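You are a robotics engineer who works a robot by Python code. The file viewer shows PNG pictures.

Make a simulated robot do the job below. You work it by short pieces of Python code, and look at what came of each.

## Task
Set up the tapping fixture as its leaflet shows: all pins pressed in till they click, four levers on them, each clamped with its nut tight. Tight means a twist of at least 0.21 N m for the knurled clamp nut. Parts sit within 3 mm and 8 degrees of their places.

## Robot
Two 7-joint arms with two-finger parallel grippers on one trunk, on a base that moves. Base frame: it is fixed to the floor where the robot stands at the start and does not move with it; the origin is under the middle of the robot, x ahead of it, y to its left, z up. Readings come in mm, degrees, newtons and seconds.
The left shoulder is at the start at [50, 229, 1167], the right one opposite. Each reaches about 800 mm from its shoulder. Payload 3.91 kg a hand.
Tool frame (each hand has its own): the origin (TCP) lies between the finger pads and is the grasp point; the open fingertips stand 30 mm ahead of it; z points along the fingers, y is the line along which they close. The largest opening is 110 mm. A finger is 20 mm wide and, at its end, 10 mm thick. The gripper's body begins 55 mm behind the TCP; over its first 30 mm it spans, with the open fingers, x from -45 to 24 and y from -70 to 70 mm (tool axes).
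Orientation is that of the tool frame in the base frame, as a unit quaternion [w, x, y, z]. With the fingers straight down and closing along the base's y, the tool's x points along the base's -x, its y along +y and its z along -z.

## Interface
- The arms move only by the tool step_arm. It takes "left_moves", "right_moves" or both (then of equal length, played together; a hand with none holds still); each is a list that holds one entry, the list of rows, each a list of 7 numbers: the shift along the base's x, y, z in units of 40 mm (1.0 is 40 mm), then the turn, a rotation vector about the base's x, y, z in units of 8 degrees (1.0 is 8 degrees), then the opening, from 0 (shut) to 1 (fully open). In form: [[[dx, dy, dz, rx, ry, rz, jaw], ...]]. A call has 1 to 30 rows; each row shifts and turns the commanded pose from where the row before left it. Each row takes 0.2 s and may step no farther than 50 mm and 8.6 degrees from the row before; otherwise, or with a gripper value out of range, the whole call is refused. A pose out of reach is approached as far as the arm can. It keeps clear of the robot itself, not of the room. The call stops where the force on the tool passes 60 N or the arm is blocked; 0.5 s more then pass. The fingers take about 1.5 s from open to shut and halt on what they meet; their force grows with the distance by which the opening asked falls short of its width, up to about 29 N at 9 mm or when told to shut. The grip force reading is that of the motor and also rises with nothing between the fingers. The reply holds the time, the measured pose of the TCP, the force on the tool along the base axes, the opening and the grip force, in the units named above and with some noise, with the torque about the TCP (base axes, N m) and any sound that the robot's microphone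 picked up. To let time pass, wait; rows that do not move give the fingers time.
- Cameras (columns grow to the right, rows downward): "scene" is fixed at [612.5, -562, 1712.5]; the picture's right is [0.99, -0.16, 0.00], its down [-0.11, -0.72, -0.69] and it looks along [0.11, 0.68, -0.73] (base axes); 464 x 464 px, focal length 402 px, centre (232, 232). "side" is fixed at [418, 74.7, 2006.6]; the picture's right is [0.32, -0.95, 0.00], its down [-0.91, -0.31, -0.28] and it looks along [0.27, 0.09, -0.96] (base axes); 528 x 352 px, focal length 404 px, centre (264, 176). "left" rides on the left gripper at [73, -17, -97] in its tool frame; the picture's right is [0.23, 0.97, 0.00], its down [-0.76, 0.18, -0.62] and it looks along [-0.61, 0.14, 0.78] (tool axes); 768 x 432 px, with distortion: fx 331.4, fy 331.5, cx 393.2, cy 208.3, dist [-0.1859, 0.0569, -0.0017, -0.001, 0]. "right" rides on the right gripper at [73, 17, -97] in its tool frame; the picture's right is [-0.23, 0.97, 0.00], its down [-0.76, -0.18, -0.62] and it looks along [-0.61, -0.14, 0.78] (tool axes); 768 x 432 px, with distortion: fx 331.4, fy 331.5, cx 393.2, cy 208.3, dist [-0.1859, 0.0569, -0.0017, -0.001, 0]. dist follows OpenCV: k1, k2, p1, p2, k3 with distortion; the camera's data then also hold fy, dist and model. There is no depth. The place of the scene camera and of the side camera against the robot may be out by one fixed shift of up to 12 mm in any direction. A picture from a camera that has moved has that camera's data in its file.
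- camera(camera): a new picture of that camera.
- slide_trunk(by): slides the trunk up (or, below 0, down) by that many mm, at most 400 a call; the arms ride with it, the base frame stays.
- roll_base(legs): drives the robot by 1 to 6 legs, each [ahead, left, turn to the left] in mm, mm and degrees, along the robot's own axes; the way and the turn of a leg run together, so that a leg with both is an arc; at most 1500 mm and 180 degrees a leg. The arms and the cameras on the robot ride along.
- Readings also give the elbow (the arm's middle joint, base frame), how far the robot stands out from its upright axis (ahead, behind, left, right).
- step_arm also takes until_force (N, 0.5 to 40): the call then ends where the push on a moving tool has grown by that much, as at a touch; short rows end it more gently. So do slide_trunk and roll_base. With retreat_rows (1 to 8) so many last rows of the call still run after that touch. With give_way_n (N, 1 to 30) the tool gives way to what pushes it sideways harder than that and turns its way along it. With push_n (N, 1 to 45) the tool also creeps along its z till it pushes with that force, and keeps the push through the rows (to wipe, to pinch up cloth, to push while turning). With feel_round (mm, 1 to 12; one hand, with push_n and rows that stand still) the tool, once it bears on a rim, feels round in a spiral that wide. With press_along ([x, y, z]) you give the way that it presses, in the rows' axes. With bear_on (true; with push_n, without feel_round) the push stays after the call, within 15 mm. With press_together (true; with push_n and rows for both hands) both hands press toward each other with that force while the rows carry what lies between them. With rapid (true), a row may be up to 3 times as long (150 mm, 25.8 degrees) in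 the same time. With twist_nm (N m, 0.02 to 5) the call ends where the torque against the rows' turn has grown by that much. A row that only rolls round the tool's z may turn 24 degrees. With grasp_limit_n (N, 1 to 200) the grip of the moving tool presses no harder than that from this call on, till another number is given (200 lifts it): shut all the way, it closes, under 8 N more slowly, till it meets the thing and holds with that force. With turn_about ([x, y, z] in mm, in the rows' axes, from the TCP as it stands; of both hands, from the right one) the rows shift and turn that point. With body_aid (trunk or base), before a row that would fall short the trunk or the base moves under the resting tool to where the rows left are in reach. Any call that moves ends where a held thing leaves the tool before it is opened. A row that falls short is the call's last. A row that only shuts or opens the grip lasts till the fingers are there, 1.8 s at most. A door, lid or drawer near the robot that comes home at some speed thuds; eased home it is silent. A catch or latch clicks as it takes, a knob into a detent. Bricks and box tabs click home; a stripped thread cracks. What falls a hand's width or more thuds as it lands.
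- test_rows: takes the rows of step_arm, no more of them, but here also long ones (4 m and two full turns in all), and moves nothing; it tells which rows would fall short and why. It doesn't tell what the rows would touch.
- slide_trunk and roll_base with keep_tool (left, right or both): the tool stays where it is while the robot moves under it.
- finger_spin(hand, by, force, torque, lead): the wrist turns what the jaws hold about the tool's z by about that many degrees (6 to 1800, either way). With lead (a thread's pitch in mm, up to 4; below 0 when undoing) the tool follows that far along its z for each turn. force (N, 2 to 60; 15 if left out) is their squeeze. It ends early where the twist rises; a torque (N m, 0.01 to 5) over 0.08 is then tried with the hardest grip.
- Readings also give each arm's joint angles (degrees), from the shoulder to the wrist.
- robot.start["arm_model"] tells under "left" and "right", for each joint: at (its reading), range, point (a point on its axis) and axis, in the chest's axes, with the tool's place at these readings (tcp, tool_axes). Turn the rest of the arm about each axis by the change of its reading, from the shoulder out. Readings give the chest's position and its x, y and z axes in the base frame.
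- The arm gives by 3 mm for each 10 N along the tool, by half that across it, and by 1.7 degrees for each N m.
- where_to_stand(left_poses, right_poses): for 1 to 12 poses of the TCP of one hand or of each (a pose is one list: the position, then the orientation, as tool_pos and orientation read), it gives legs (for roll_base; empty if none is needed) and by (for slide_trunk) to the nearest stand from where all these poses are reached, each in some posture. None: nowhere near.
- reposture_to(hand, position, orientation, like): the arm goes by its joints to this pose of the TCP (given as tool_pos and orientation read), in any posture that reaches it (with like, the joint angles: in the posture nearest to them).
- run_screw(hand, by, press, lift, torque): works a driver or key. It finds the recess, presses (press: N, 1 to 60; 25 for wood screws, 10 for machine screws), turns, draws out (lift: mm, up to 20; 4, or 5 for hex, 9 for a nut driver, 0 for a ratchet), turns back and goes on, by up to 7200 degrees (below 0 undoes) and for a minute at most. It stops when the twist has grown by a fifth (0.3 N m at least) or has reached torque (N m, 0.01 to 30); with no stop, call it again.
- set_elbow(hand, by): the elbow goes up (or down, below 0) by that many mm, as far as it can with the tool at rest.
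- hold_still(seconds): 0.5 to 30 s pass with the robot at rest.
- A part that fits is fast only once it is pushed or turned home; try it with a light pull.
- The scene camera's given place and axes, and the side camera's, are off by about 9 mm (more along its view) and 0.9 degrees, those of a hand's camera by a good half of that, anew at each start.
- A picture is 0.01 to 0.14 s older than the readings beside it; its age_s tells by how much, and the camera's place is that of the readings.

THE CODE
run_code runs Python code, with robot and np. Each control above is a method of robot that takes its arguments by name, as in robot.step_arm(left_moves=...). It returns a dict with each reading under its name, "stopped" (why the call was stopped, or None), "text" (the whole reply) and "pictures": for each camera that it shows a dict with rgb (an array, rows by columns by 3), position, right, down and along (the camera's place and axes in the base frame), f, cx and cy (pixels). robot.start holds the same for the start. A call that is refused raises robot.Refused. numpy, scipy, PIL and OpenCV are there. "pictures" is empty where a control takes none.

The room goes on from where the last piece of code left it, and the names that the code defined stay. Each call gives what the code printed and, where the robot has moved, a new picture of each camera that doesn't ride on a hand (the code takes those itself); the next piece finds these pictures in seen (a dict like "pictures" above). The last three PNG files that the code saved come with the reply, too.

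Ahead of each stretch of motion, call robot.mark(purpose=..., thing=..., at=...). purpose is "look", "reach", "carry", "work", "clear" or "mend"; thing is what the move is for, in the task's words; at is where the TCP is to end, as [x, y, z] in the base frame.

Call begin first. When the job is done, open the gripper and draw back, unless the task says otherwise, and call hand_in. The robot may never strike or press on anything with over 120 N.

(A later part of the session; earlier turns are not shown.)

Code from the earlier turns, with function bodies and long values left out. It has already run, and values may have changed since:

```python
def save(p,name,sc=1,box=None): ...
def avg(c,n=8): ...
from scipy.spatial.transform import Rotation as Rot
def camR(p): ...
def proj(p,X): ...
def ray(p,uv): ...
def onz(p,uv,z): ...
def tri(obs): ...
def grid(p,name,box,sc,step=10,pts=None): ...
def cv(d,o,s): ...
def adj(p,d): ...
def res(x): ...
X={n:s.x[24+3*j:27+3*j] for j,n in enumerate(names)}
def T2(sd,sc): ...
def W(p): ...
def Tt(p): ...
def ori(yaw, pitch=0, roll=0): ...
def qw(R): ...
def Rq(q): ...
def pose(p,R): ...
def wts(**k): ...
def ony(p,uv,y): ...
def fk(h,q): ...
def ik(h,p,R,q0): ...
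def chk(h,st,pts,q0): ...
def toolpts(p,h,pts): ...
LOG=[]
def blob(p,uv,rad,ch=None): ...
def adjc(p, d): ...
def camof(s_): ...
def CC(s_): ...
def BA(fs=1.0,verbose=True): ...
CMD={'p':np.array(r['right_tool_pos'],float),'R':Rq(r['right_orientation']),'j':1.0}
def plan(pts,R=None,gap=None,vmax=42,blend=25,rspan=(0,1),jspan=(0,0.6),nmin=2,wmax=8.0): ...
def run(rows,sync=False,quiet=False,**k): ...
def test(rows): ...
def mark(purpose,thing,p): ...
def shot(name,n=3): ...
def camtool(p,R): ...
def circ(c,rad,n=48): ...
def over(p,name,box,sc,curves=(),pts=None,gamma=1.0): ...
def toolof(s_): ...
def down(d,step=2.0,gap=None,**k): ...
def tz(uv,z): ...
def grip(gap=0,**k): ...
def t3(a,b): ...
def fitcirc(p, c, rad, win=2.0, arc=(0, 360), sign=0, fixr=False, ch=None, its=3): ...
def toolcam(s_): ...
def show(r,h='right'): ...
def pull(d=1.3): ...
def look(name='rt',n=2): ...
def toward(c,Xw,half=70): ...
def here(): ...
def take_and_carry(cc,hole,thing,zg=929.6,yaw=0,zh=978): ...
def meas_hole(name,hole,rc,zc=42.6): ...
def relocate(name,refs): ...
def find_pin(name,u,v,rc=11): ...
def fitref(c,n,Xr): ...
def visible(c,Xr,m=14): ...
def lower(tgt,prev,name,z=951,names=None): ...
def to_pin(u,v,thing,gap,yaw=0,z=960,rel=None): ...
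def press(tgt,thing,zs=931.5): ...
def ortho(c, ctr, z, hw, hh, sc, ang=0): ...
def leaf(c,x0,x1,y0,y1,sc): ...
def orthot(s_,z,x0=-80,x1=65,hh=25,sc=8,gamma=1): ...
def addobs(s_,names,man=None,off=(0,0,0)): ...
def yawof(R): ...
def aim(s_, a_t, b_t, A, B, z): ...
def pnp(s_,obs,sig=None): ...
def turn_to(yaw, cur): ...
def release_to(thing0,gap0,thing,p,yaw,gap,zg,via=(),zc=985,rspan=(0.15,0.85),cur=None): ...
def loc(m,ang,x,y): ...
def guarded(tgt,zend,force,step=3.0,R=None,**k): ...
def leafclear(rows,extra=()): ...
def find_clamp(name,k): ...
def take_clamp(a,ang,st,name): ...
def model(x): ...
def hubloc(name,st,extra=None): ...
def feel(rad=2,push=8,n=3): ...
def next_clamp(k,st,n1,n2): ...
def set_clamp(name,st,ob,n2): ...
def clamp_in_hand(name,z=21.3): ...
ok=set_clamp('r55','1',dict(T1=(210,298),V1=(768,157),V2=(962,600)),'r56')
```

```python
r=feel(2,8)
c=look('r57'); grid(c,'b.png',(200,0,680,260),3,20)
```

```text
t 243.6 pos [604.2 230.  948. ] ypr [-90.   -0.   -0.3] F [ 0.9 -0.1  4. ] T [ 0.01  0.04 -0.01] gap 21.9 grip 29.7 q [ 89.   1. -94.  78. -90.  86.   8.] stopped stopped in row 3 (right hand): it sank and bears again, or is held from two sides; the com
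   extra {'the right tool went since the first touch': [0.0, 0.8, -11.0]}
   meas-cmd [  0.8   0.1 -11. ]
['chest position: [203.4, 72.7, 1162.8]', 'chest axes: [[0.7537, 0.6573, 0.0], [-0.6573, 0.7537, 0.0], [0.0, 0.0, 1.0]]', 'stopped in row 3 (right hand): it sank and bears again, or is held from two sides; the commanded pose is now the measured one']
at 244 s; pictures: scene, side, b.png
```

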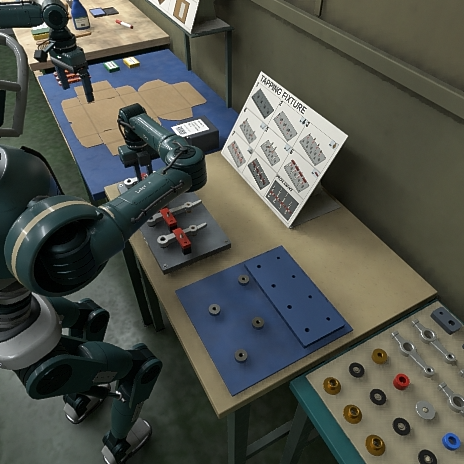

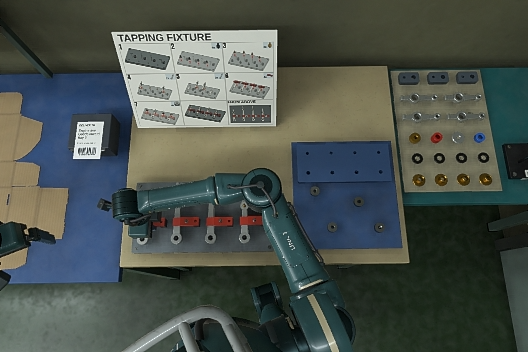

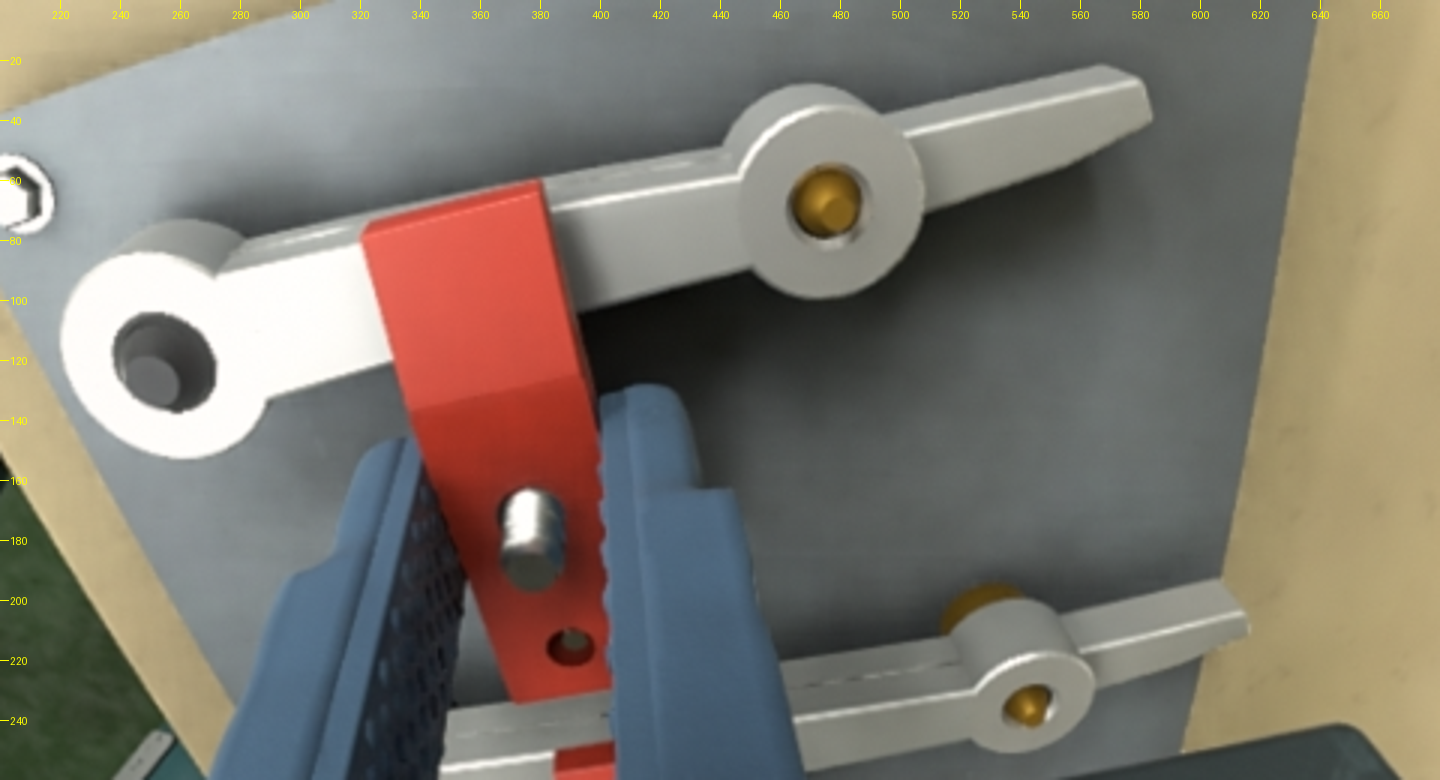

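```python
def find_nut(name,k):
    c=look(name); Xw=np.r_[X[k][:2],891.5]; a0,a1=toward(c,Xw,100)
    cc,rad,e=fitcirc(c,Xw,14,arc=(a0+180,a1+180),sign=0,win=3,ch=(-0.5,0,1.2)); 
    c2,r2,e2=fitcirc(c,cc,5,sign=0,win=1.5)
    print('tool',np.round(here(),1),'nut',np.round(Tt(cc),2),round(rad,2),round(e,2),'hole',np.round(Tt(c2),2),round(r2,2),round(e2,2))
    over(c,'b.png',(290,50,470,230),5,[circ(Tt(cc),rad),circ(Tt(c2),r2)],gamma=0.7); return Tt(cc),Tt(c2)
n=Tt(X['N3']); release_to('clamp',33,'knurled clamp nut',(n[0],n[1],940),15,44,909,zc=988)
a,b=find_nut('r58','N3')
over(CC('r57'),'a.png',(355,150,400,205),18,gamma=0.8)
```

```text
t 244.2 pos [604.1 230.  948.1] ypr [-89.9  -0.   -0.3] F [ 0.2 -0.1  0.1] T [-0.02  0.03  0.  ] gap 32.6 grip 0.1 q [ 89.   1. -94.  78. -90.  86.   8.] stopped 
   meas-cmd [-0.2 -0.6 -0.3]
21 rows: every row is in reach
t 248.9 pos [ 589.  -261.   939.8] ypr [14.7 -0.2  0.1] F [-0.3  0.3  0.4] T [-0.03  0.04  0.01] gap 43.7 grip 0.0 q [  87.  103.  -96.  138.  -96.   84. -138.] stopped 
   meas-cmd [-0.2  1.  -0.2]
tool [ 589.5 -260.5  940.2] nut [ 590.27 -262.14  891.5 ] 13.5 0.06 hole [ 589.31 -262.04  891.5 ] 4.59 0.1
at 249 s; pictures: scene, side, b.png, a.png
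```

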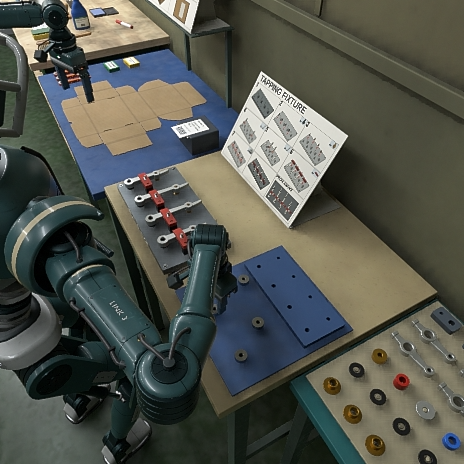

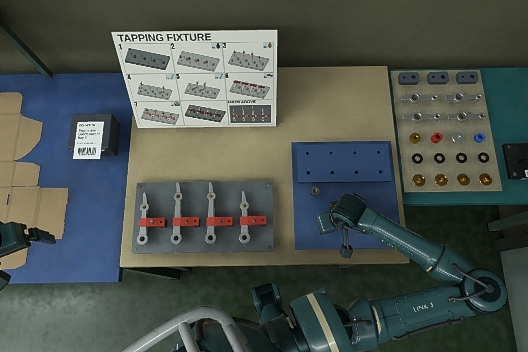

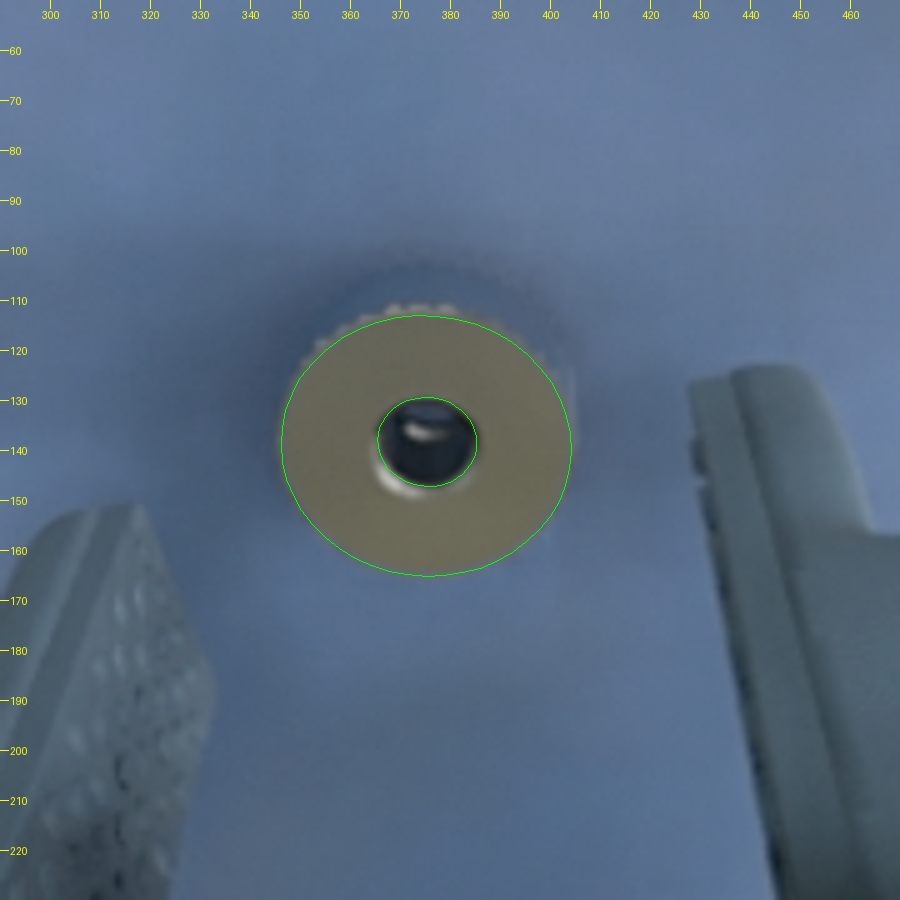

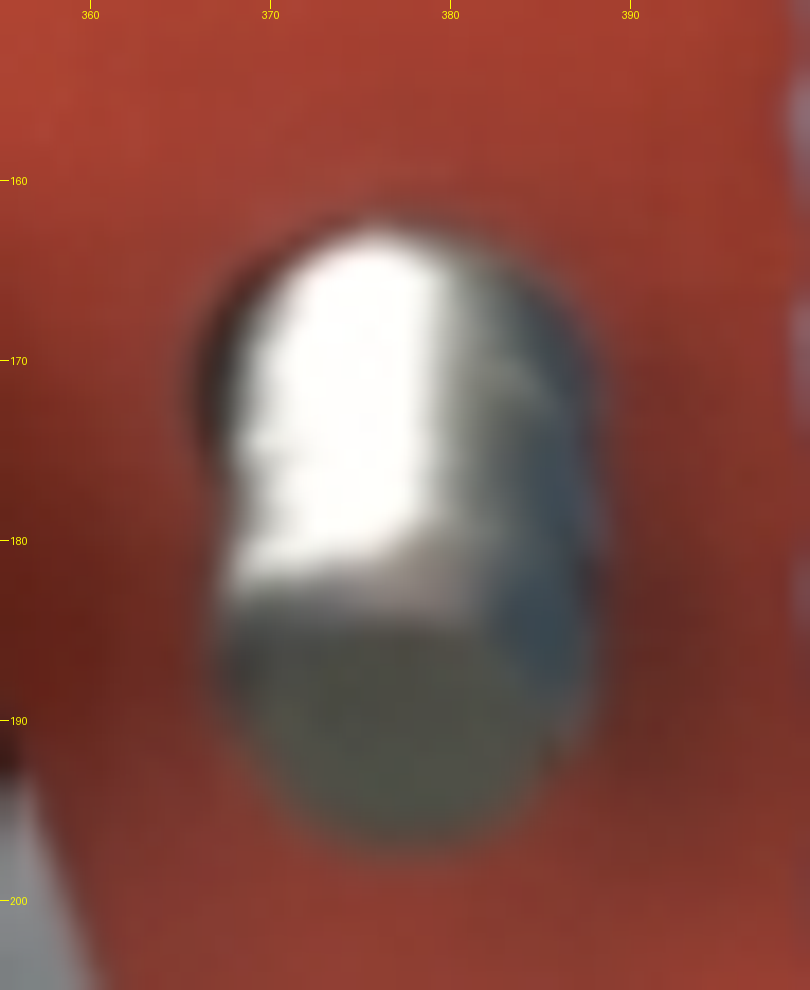

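```python
def take_nut(a,st,yaw,name):
    run(plan([(a[0]-0.15,a[1],909.5)],gap=40)); r=grip(0); assert 24<r['right_finger_gap']<31
    u=Tt(X['U'+st]); mark('carry','knurled clamp nut',(u[0],u[1],974))
    rows=plan([(a[0],a[1],995),(u[0],u[1],1000),(u[0],u[1],983)],ori(yaw),blend=[35,8],rspan=(0.1,0.92)); assert 'every' in test(rows)
    run(rows); c=look(name)
    grid(c,'c.png',(0,0,768,330),2,20,pts=proj(c,[X[n] for n in X if n[0] in 'UFTV']))
    orthot(name,18,-30,30,22,14,0.7).save('a.png')
take_nut(a,'4',65,'r59')
```

```text
t 249.9 pos [ 590.9 -260.9  908.6] ypr [14.7 -0.2  0.1] F [-0.4  0.4 -0.1] T [-0.01  0.   -0.04] gap 39.5 grip 0.1 q [  83.  102. -100.  137. -101.   78. -138.] stopped 
   meas-cmd [ 0.8  1.3 -0.9]
t 250.7 pos [ 590.7 -260.9  908.5] ypr [14.7 -0.2  0.1] F [ 0.2 -0.2  0.1] T [-0.02  0.01  0.01] gap 26.0 grip 29.3 q [  83.  102. -100.  137. -101.   78. -138.] stopped 
   meas-cmd [ 0.6  1.2 -1. ]
10 rows: every row is in reach
t 253.2 pos [604.6 -46.1 982.8] ypr [64.9 -0.1  0.1] F [ 0.1  0.4 -0.8] T [-0.   -0.01  0.01] gap 26.0 grip 29.5 q [  92.   54.  -90.  129.  -88.   90. -149.] stopped 
   meas-cmd [-0.4 -0.7 -0.2]
at 253 s; pictures: scene, side, c.png, a.png
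```

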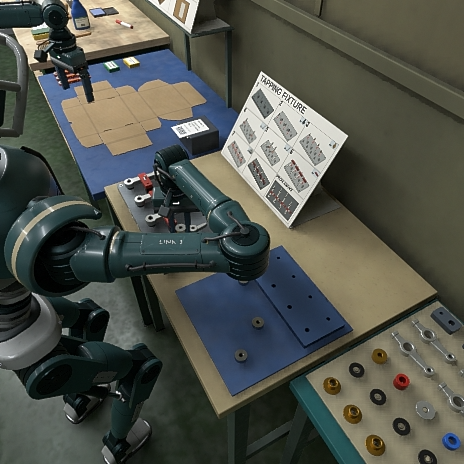

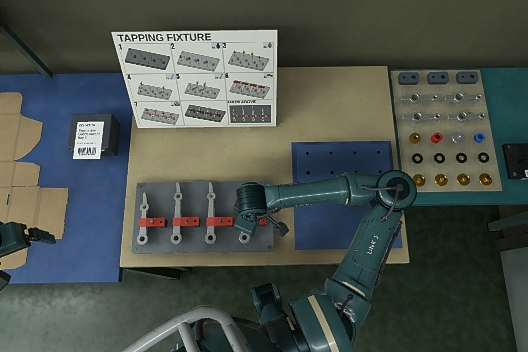

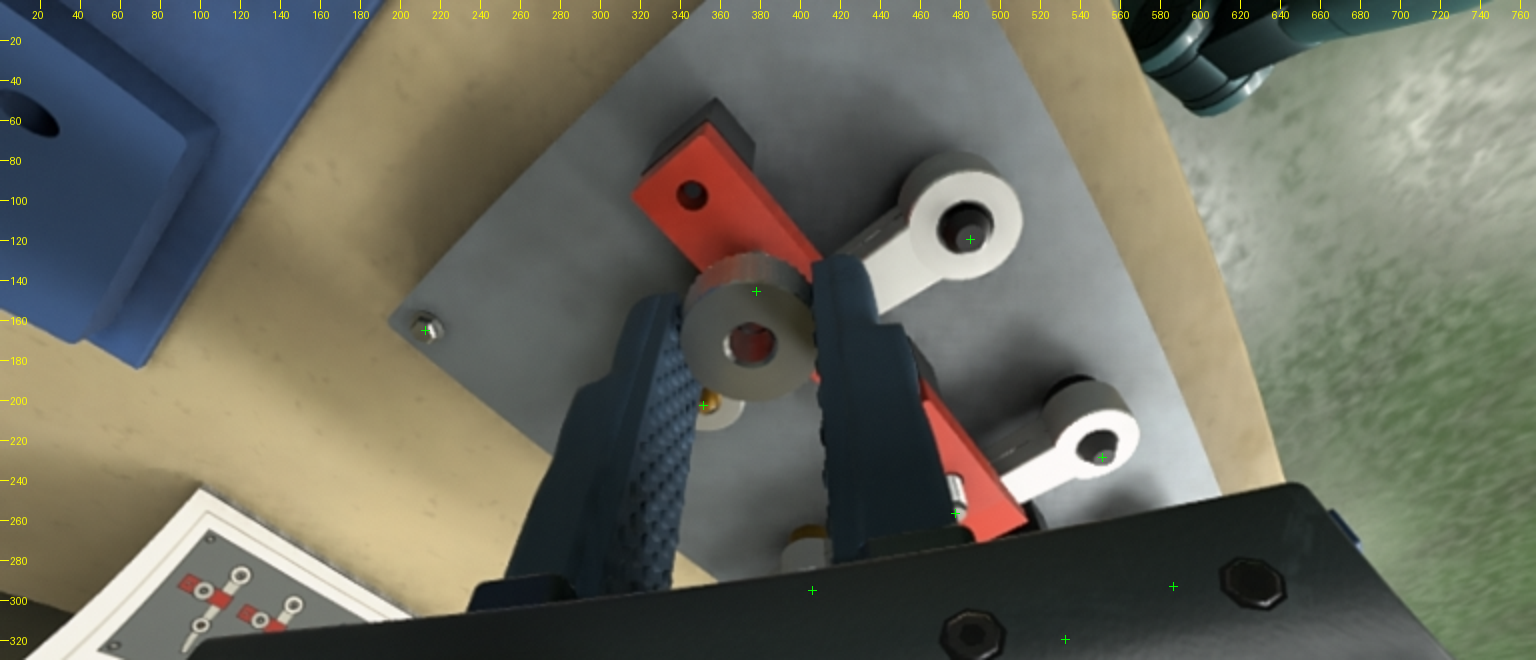

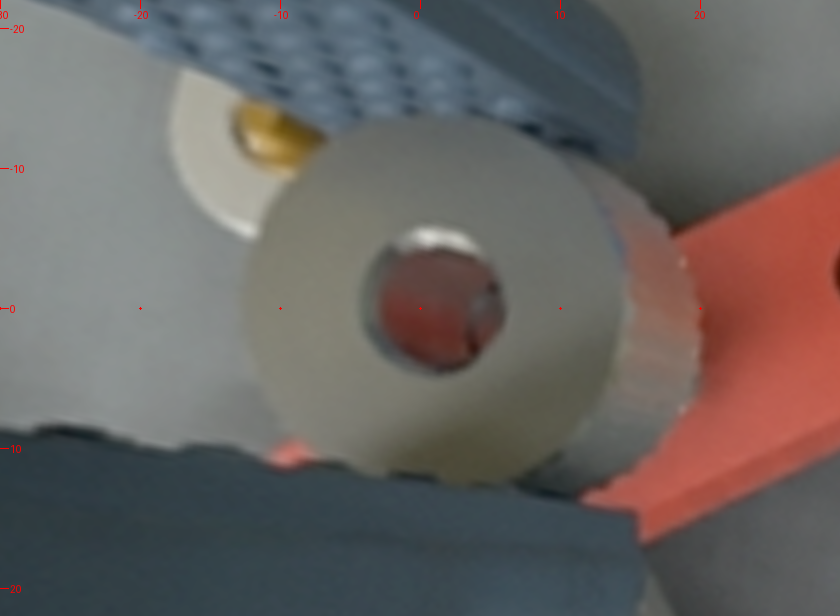

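```python
for i in '1234': X['E'+i]=np.r_[X['P'+i][:2],928.5]
def nutloc(name,st,man):
    c=CC(name); ob=cv(man,(0,0),2)
    for n,rad,kw in(('H'+st,14.5,dict(sign=-1,arc=tuple(np.array(toward(c,X['H'+st],80))+200))),('E'+st,3.55,dict(sign=1,ch=(1,0,0)))):
        cc,rr,e=fitcirc(c,X[n],rad,win=2.5,**kw); print(n,np.round(Tt(X[n]-cc),2),round(rr,2),round(e,2))
        if e<0.2 and abs(rr-rad)<0.5: ob[n]=proj(c,cc)[0]
    return pnp(name,ob)
tp,tR=nutloc('r59','4',dict(T4=(969,239),T3=(1104,458),FR=(428,330)))
NUT=np.array([1.6,-0.2,33.0]); CMD['p']=tp.copy(); tgt=Tt(X['U4']-tR.apply(NUT)); print(tgt)
mark('work','knurled clamp nut',(tgt[0],tgt[1],962))
r=guarded(tgt,960,5,step=2.5)
c=look('r60'); grid(c,'c.png',(180,0,620,280),3,20,pts=proj(c,[X[n] for n in X if n[0] in 'UFTV']))
```

```text
H4 [0.47 0.37 0.  ] 14.7 0.05
E4 [-0.23 -0.01  0.  ] 3.56 0.03
pnp [604.84 -45.34 982.43] [64.75 -0.11  0.08] {'T4': [0.6, 0.1], 'T3': [-0.6, -0.5], 'FR': [-0.7, 0.3], 'H4': [-0.3, 0.8], 'E4': [0.5, -0.6]}
[605.38803023 -43.90014004 973.30304135]
t 255.5 pos [604.5 -44.4 966.5] ypr [64.8  0.   0.1] F [ 0.7  0.1 -0.1] T [ 0.07  0.06 -0.01] gap 26.0 grip 28.9 q [  89.   54.  -91.  129.  -91.   89. -149.] stopped stopped in row 9 (right hand): the force on the tool changed by as much as was asked; the 
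   meas-cmd [-0.9 -0.5  6.5]
at 255 s; pictures: scene, side, c.png
```

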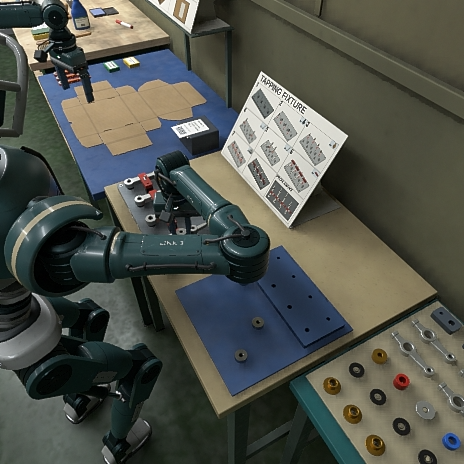

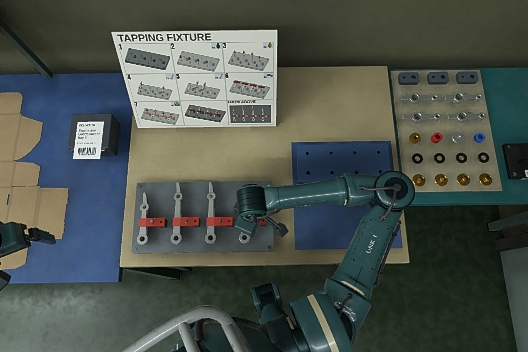

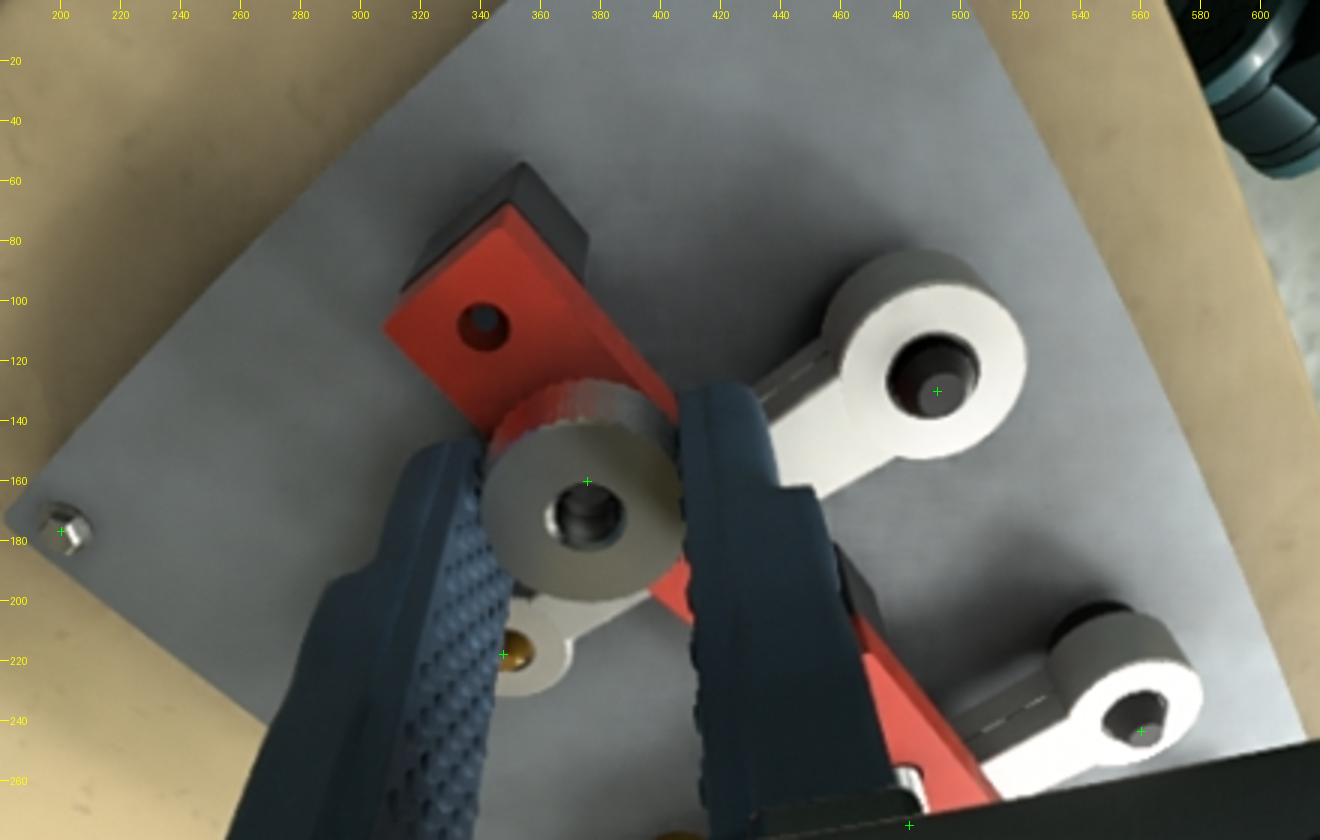

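```python
tp,tR=nutloc('r60','4',dict(T4=(2*(180+939/3),2*395/3),FR=(2*(180+66/3),2*533/3)))
print('stud in tool',tR.inv().apply(X['U4']-tp)); CMD['p']=tp.copy()
def stroke(deg,about,per=20,**k):
    n=int(np.ceil(abs(deg)/per)); ax=CMD['R'].apply([0,0,1.]); R=CMD['R']; p=CMD['p'].copy(); a=R.apply(about); q0=LOG[-1]['right_joint angles'][6]
    rows=[[0,0,0]+[float(x) for x in ax*deg/n/8]+[CMD['j']]]*n
    r=robot.step_arm(right_moves=[rows],turn_about=[float(x) for x in a],**k); show(r)
    d=deg if not r['stopped'] else r['right_joint angles'][6]-q0
    Rd=Rot.from_rotvec(np.radians(ax*d)); CMD['R']=Rd*R; CMD['p']=p+a-Rd.apply(a); CMD['p'][2]=r['right_tool_pos'][2]; return r
try: r=stroke(300,[1.4,0,0],push_n=4,twist_nm=0.15)
except robot.Refused as e: print('refused',e)
c=look('r61'); grid(c,'c.png',(100,0,700,300),2.5,20,pts=proj(c,[X[n] for n in X if n[0] in 'UFTVE']))
```

```text
H4 [ 0.65 -0.88  0.  ] 14.54 0.05
E4 [-0.22 -0.86  0.  ] 3.58 0.03
pnp [605.49 -44.46 966.24] [64.66 -0.04  0.2 ] {'T4': [0.5, -0.0], 'FR': [-0.3, 0.2], 'H4': [-1.2, 0.4], 'E4': [0.4, -0.6]}
stud in tool [ 1.15824836  0.0738318  25.93178698]
t 259.0 pos [603.7 -45.2 964.4] ypr [124.8   0.2  -0. ] F [-2.4  2.1  3. ] T [-0.    0.02 -0.01] gap 26.0 grip 29.5 q [ 79.  53. -79. 129. -94.  95. 151.] stopped
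at 259 s; pictures: scene, side, c.png
```

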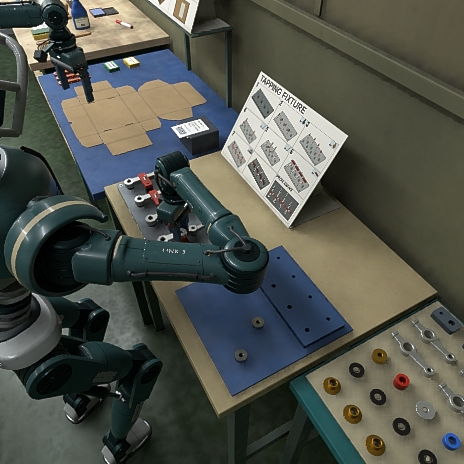

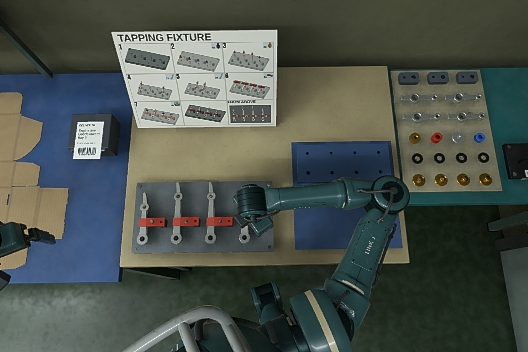

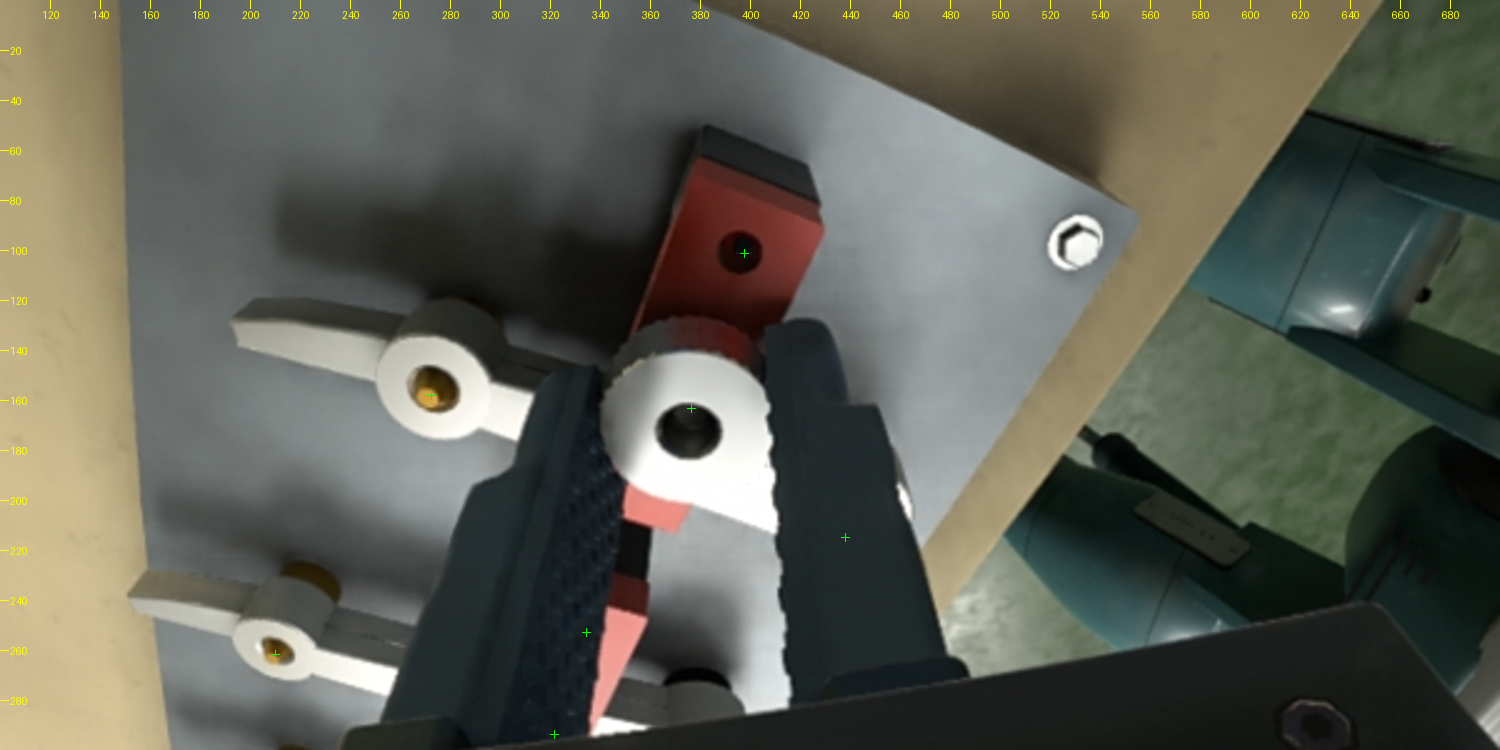

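```python
c=CC('r61'); ob=cv(dict(V4=(428,397),V3=(273,657),NR=(1079,245)),(100,0),2.5); ob['E4']=proj(c,fitcirc(c,X['E4'],3.55,win=2.5,sign=1,ch=(1,0,0))[0])[0]
tp,tR=pnp('r61',ob); print('stud in tool',tR.inv().apply(X['U4']-tp))
def wind_back(deg,shift,gap=35,per=22):
    grip(gap); n=int(np.ceil(deg/per)); ax=CMD['R'].apply([0,0,1.])
    return run([[float(x) for x in np.r_[shift/n/40,-ax*deg/n/8,CMD['j']]]]*n)
F=np.array(LOG[-1]['right_contact_force']); sh=np.r_[(X['U4']-tp)[:2]+0.15*F[:2],0.8]; print(Tt(sh))
wind_back(200,sh)
r=robot.finger_spin(hand='right',by=1800,force=15,torque=0.3,lead=1.25); show(r); print(r['text'][-600:])
```

```text
pnp [603.77 -44.31 963.93] [124.59   0.24   0.02] {'V4': [-0.2, -0.1], 'V3': [-0.2, -0.2], 'NR': [-0.4, -0.3], 'E4': [0.6, 0.4]}
stud in tool [ 1.61285807 -0.44049659 23.62662789]
[ 0.81165402 -0.76282176  0.8       ]
t 259.8 pos [604.6 -44.5 962.4] ypr [124.6   0.2  -0.1] F [-1.4  0.7  1.9] T [0.02 0.02 0.02] gap 35.1 grip 0.0 q [ 79.  53. -80. 128. -94.  95. 151.] stopped 
   meas-cmd [ 0.3  0.1 -2.2]
t 262.2 pos [605.2 -46.1 963.7] ypr [-35.2  -0.1   0.1] F [0.9 0.4 0.5] T [-0.04  0.    0.  ] gap 35.1 grip 0.1 q [ 81.  54. -82. 129. -94.  94. -49.] stopped 
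   meas-cmd [ 0.1 -0.8 -1.7]
t 319.4 pos [605.3 -46.3 959.3] ypr [-103.8    0.    -0. ] F [ 0.2  0.1 -0.2] T [0.01 0.02 0.  ] gap 42.9 grip 0.0 q [  62.   50.  -62.  129. -100.  105.   18.] stopped the twist at the wrist rose to the torque asked for
   extra {'fingers rolled': 1207.0, 'strokes': 10}
]
right_contact_force: [-0.6, -0.9, -0.5]
right_mean force: [0.17, 0.18, -0.22]
right_torque: [0.0, 0.02, 0.0]
right_finger_gap: 42.9
right_grasp_force: 0.0
right_joint angles: [62.3, 50.1, -62.1, 128.8, -100.1, 105.3, 17.9]
right_elbow: [685.2, -110.3, 1071.6]
trunk travel left (down, up): [-383.0, 120.0]
robot x, y, heading: [202.2, 73.2, 41.1]
stands out: [481.0, 295.0, 517.0, 524.0]
chest position: [203.9, 74.2, 1163.2]
chest axes: [[0.7537, 0.6573, 0.0], [-0.6573, 0.7537, 0.0], [0.0, 0.0, 1.0]]
fingers rolled: 1207.0
strokes: 10
stopped: the twist at the wrist rose to the torque asked for
at 319 s; pictures: scene, side
```

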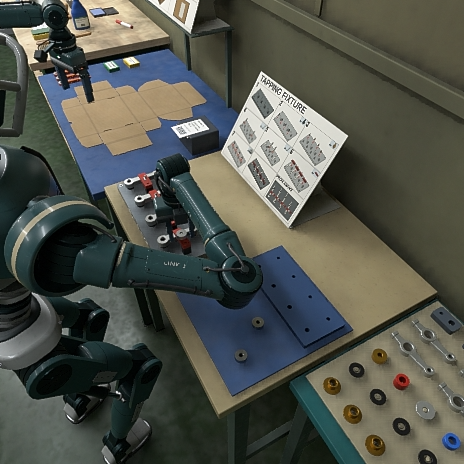

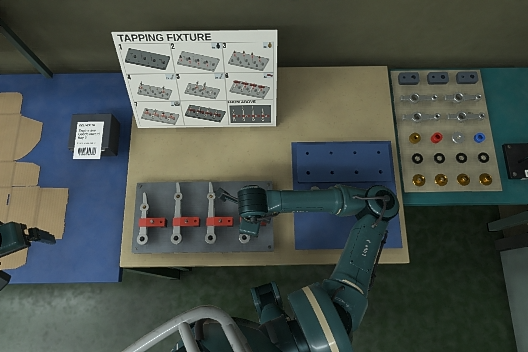

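```python
def resync(r): CMD['p']=np.array(r['right_tool_pos'],float); CMD['R']=ori(yawof(Rq(r['right_orientation']))[0]); CMD['j']=r['right_finger_gap']/110
resync(r); c=look('r62',3); grid(c,'c.png',(180,0,680,280),3,20,pts=proj(c,[X[n] for n in X if n[0] in 'UFTVE']))
```

```text
at 319 s; pictures: c.png
```

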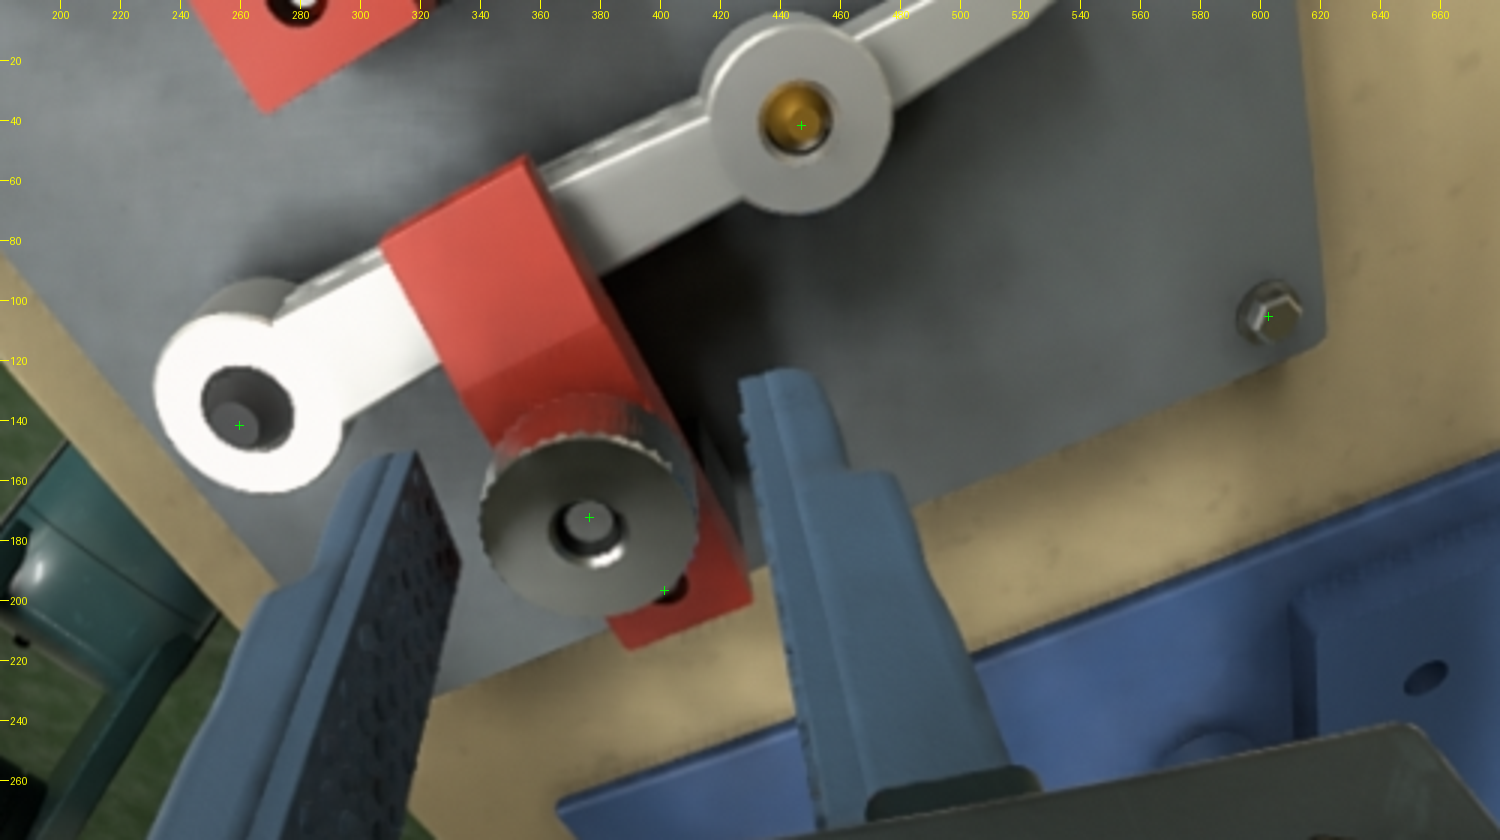

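```python
ob=cv(dict(T4=(235,423),V4=(803,124),FR=(1273,318),U4=(589,521)),(180,0),3)
tp,tR=pnp('r62',ob); c=CC('r62')
def nut_height(c,st,zs=(942,943,944,945,946,947)):
    for z in zs:
        Xw=np.r_[X['U'+st][:2],z]; a0,a1=toward(c,Xw,180)
        cc,rad,e=fitcirc(c,Xw,13.5,arc=(a0,a1),sign=0,win=1.5); print(z,np.round(Tt(cc-Xw),2),round(rad,2),round(e,2))
nut_height(c,'4')
for z in (927,928,929,930): print(z,[np.round(Tt(onz(c,(180+a/3,b/3),z)-X['U4'])[:2],1).tolist() for a,b in((630,650),(752,600),(605,320),(461,393))])
u=Tt(X['U4']); over(c,'a.png',(320,110,440,230),8,[circ((u[0],u[1],944.5),13.5),circ((u[0],u[1],932.5),14),circ((u[0],u[1],940.3),2.8)],gamma=0.7)
```

```text
pnp [604.84 -46.13 958.3 ] [-103.83    0.06   -0.09] {'T4': [0.2, 1.0], 'V4': [-0.0, -0.1], 'FR': [-0.1, -0.1], 'U4': [-0.1, -0.6]}
942 [-0.46 -0.93  0.  ] 13.75 0.21
943 [-0.06 -0.38  0.  ] 13.59 0.19
944 [0.29 0.2  0.  ] 13.47 0.19
945 [0.6  0.74 0.  ] 13.35 0.18
946 [0.97 1.32 0.  ] 13.21 0.19
947 [1.37 1.87 0.  ] 13.09 0.17
927 [[-10.3, -32.0], [11.1, -31.5], [11.7, 18.5], [-10.2, 18.2]]
928 [[-9.9, -31.3], [11.3, -30.8], [11.9, 18.8], [-9.8, 18.5]]
929 [[-9.5, -30.5], [11.5, -30.0], [12.1, 19.1], [-9.5, 18.9]]
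930 [[-9.2, -29.8], [11.7, -29.3], [12.3, 19.5], [-9.1, 19.2]]
at 319 s; pictures: a.png
```

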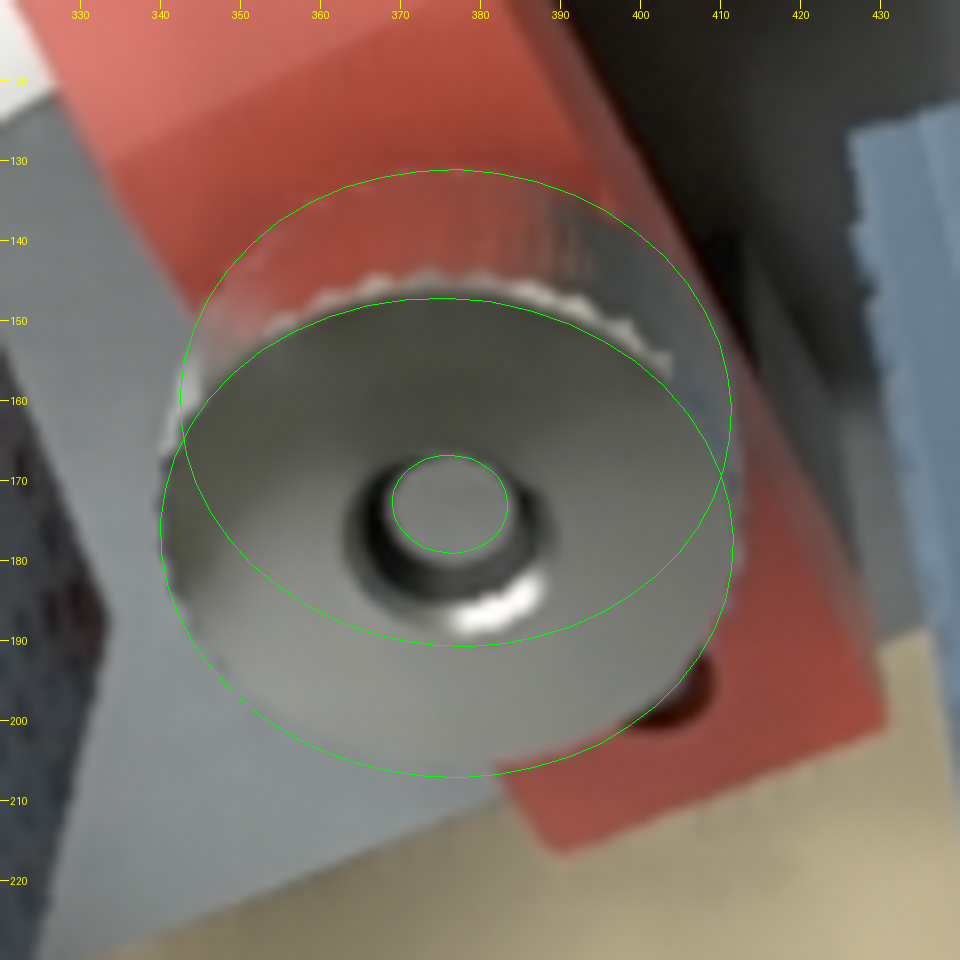

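```python
CMD['p']=tp.copy(); u=Tt(X['U4'])
run(plan([(u[0],u[1],962)],gap=33,jspan=(0,1))); r=grip(0); y0=yawof(Rq(r['right_orientation']))[0]
r=stroke(40,[0,0,0],per=2,twist_nm=0.28); print('turned',y0-yawof(Rq(r['right_orientation']))[0]); print(r['stopped'])
```

```text
t 320.2 pos [605.8 -44.7 963. ] ypr [-103.8    0.    -0. ] F [ 0.5 -0.8 -0.4] T [0.   0.03 0.03] gap 32.8 grip 0.0 q [ 66.  51. -66. 129. -98. 103.  18.] stopped 
   meas-cmd [0.8 0.7 1. ]
t 320.8 pos [605.7 -44.6 963.2] ypr [-103.8    0.    -0. ] F [-0.3  0.1  0. ] T [ 0.02  0.   -0.06] gap 26.1 grip 29.1 q [ 66.  51. -66. 129. -98. 103.  18.] stopped 
   meas-cmd [0.8 0.8 1.2]
t 321.7 pos [605.8 -44.3 963.2] ypr [-104.6    0.    -0.2] F [-0.3  0.   0.1] T [ 0.02  0.05 -0.22] gap 26.1 grip 29.0 q [ 67.  51. -66. 129. -98. 103.  20.] stopped stopped in row 3 (right hand): the torque grew by the amount asked; the commanded pose is 
turned 0.894146467617972
stopped in row 3 (right hand): the torque grew by the amount asked; the commanded pose is now the measured one
at 322 s; pictures: scene, side
```

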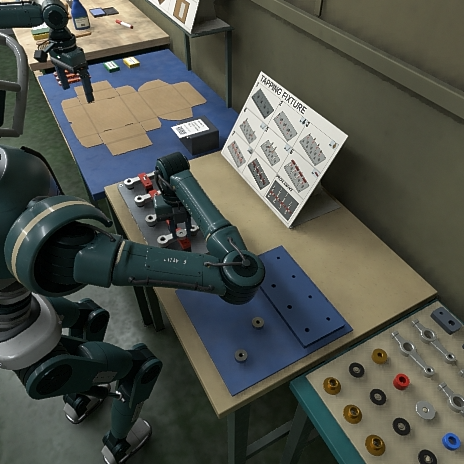

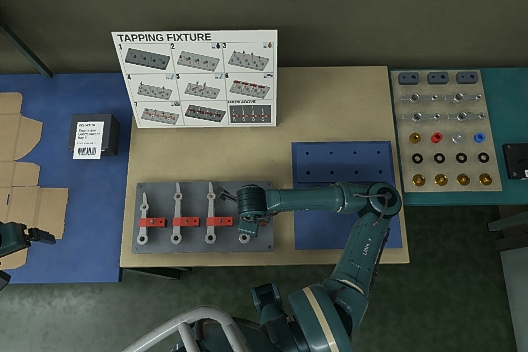

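```python
CMD['R']=ori(yawof(Rq(r['right_orientation']))[0])
def nudge(deg,n=1):
    ax=CMD['R'].apply([0,0,1.]); return run([[0,0,0]+[float(x) for x in ax*deg/n/8]+[CMD['j']]]*n+[[0,0,0,0,0,0,CMD['j']]])
r=nudge(2)
```

```text
t 322.1 pos [605.8 -44.3 963.2] ypr [-105.5    0.    -0.2] F [ 1.1 -0.6 -0.1] T [0.01 0.06 0.34] gap 26.0 grip 28.7 q [ 67.  51. -66. 129. -98. 103.  21.] stopped 
   meas-cmd [0.9 1.1 0. ]
at 322 s; pictures: scene, side
```

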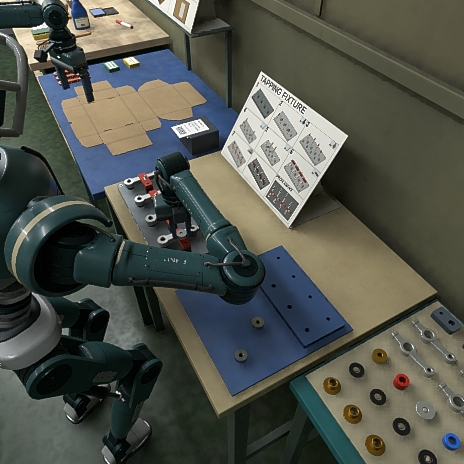

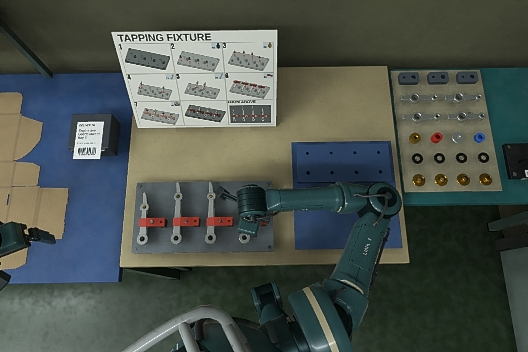

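```python
n=Tt(X['N1']); release_to('knurled clamp nut',38,'knurled clamp nut',(n[0],n[1],940),15,44,909,zc=990)
a,b=find_nut('r63','N1'); assert np.linalg.norm(a-b)<1.8
take_nut(a,'3',80,'r64')
```

```text
t 322.7 pos [605.8 -44.3 963.2] ypr [-106.2    0.1   -0.1] F [0.1 0.3 0. ] T [ 0.01 -0.   -0.03] gap 37.7 grip 0.0 q [ 67.  51. -66. 129. -98. 103.  21.] stopped 
   meas-cmd [0.9 1.1 0. ]
24 rows: every row is in reach
t 327.9 pos [ 694.5 -217.6  940. ] ypr [15.3 -0.1 -0. ] F [-0.1  0.9  0.3] T [-0.   -0.01  0.01] gap 43.8 grip 0.2 q [  61.   81.  -66.  117.  -96.   88. -139.] stopped 
   meas-cmd [0.6 0.8 0. ]
tool [ 694.5 -217.3  939.7] nut [ 694.26 -218.63  891.5 ] 13.58 0.15 hole [ 693.59 -218.84  891.5 ] 4.5 0.11
t 328.9 pos [ 692.5 -219.9  908.9] ypr [15.3 -0.2  0.1] F [-0.9  0.2 -0.1] T [-0.02  0.02  0.  ] gap 40.1 grip 0.1 q [  58.   81.  -68.  117.  -99.   84. -139.] stopped 
   meas-cmd [-1.6 -1.3 -0.6]
t 329.7 pos [ 692.7 -219.8  908.9] ypr [15.3 -0.2 -0. ] F [-0.  -0.1  0. ] T [-0.04 -0.03  0.01] gap 25.9 grip 28.9 q [  58.   81.  -68.  117.  -99.   84. -139.] stopped 
   meas-cmd [-1.5 -1.2 -0.6]
13 rows: every row is in reach
t 332.8 pos [603.3  44.9 982.9] ypr [80.1 -0.1  0.3] F [-0.   0.8 -1.5] T [ 0.02 -0.02 -0.01] gap 25.9 grip 29.3 q [  82.   35.  -79.  117.  -94.   98. -157.] stopped 
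   meas-cmd [-1.6 -2.  -0.1]
at 333 s; pictures: scene, side, b.png, c.png, a.png
```

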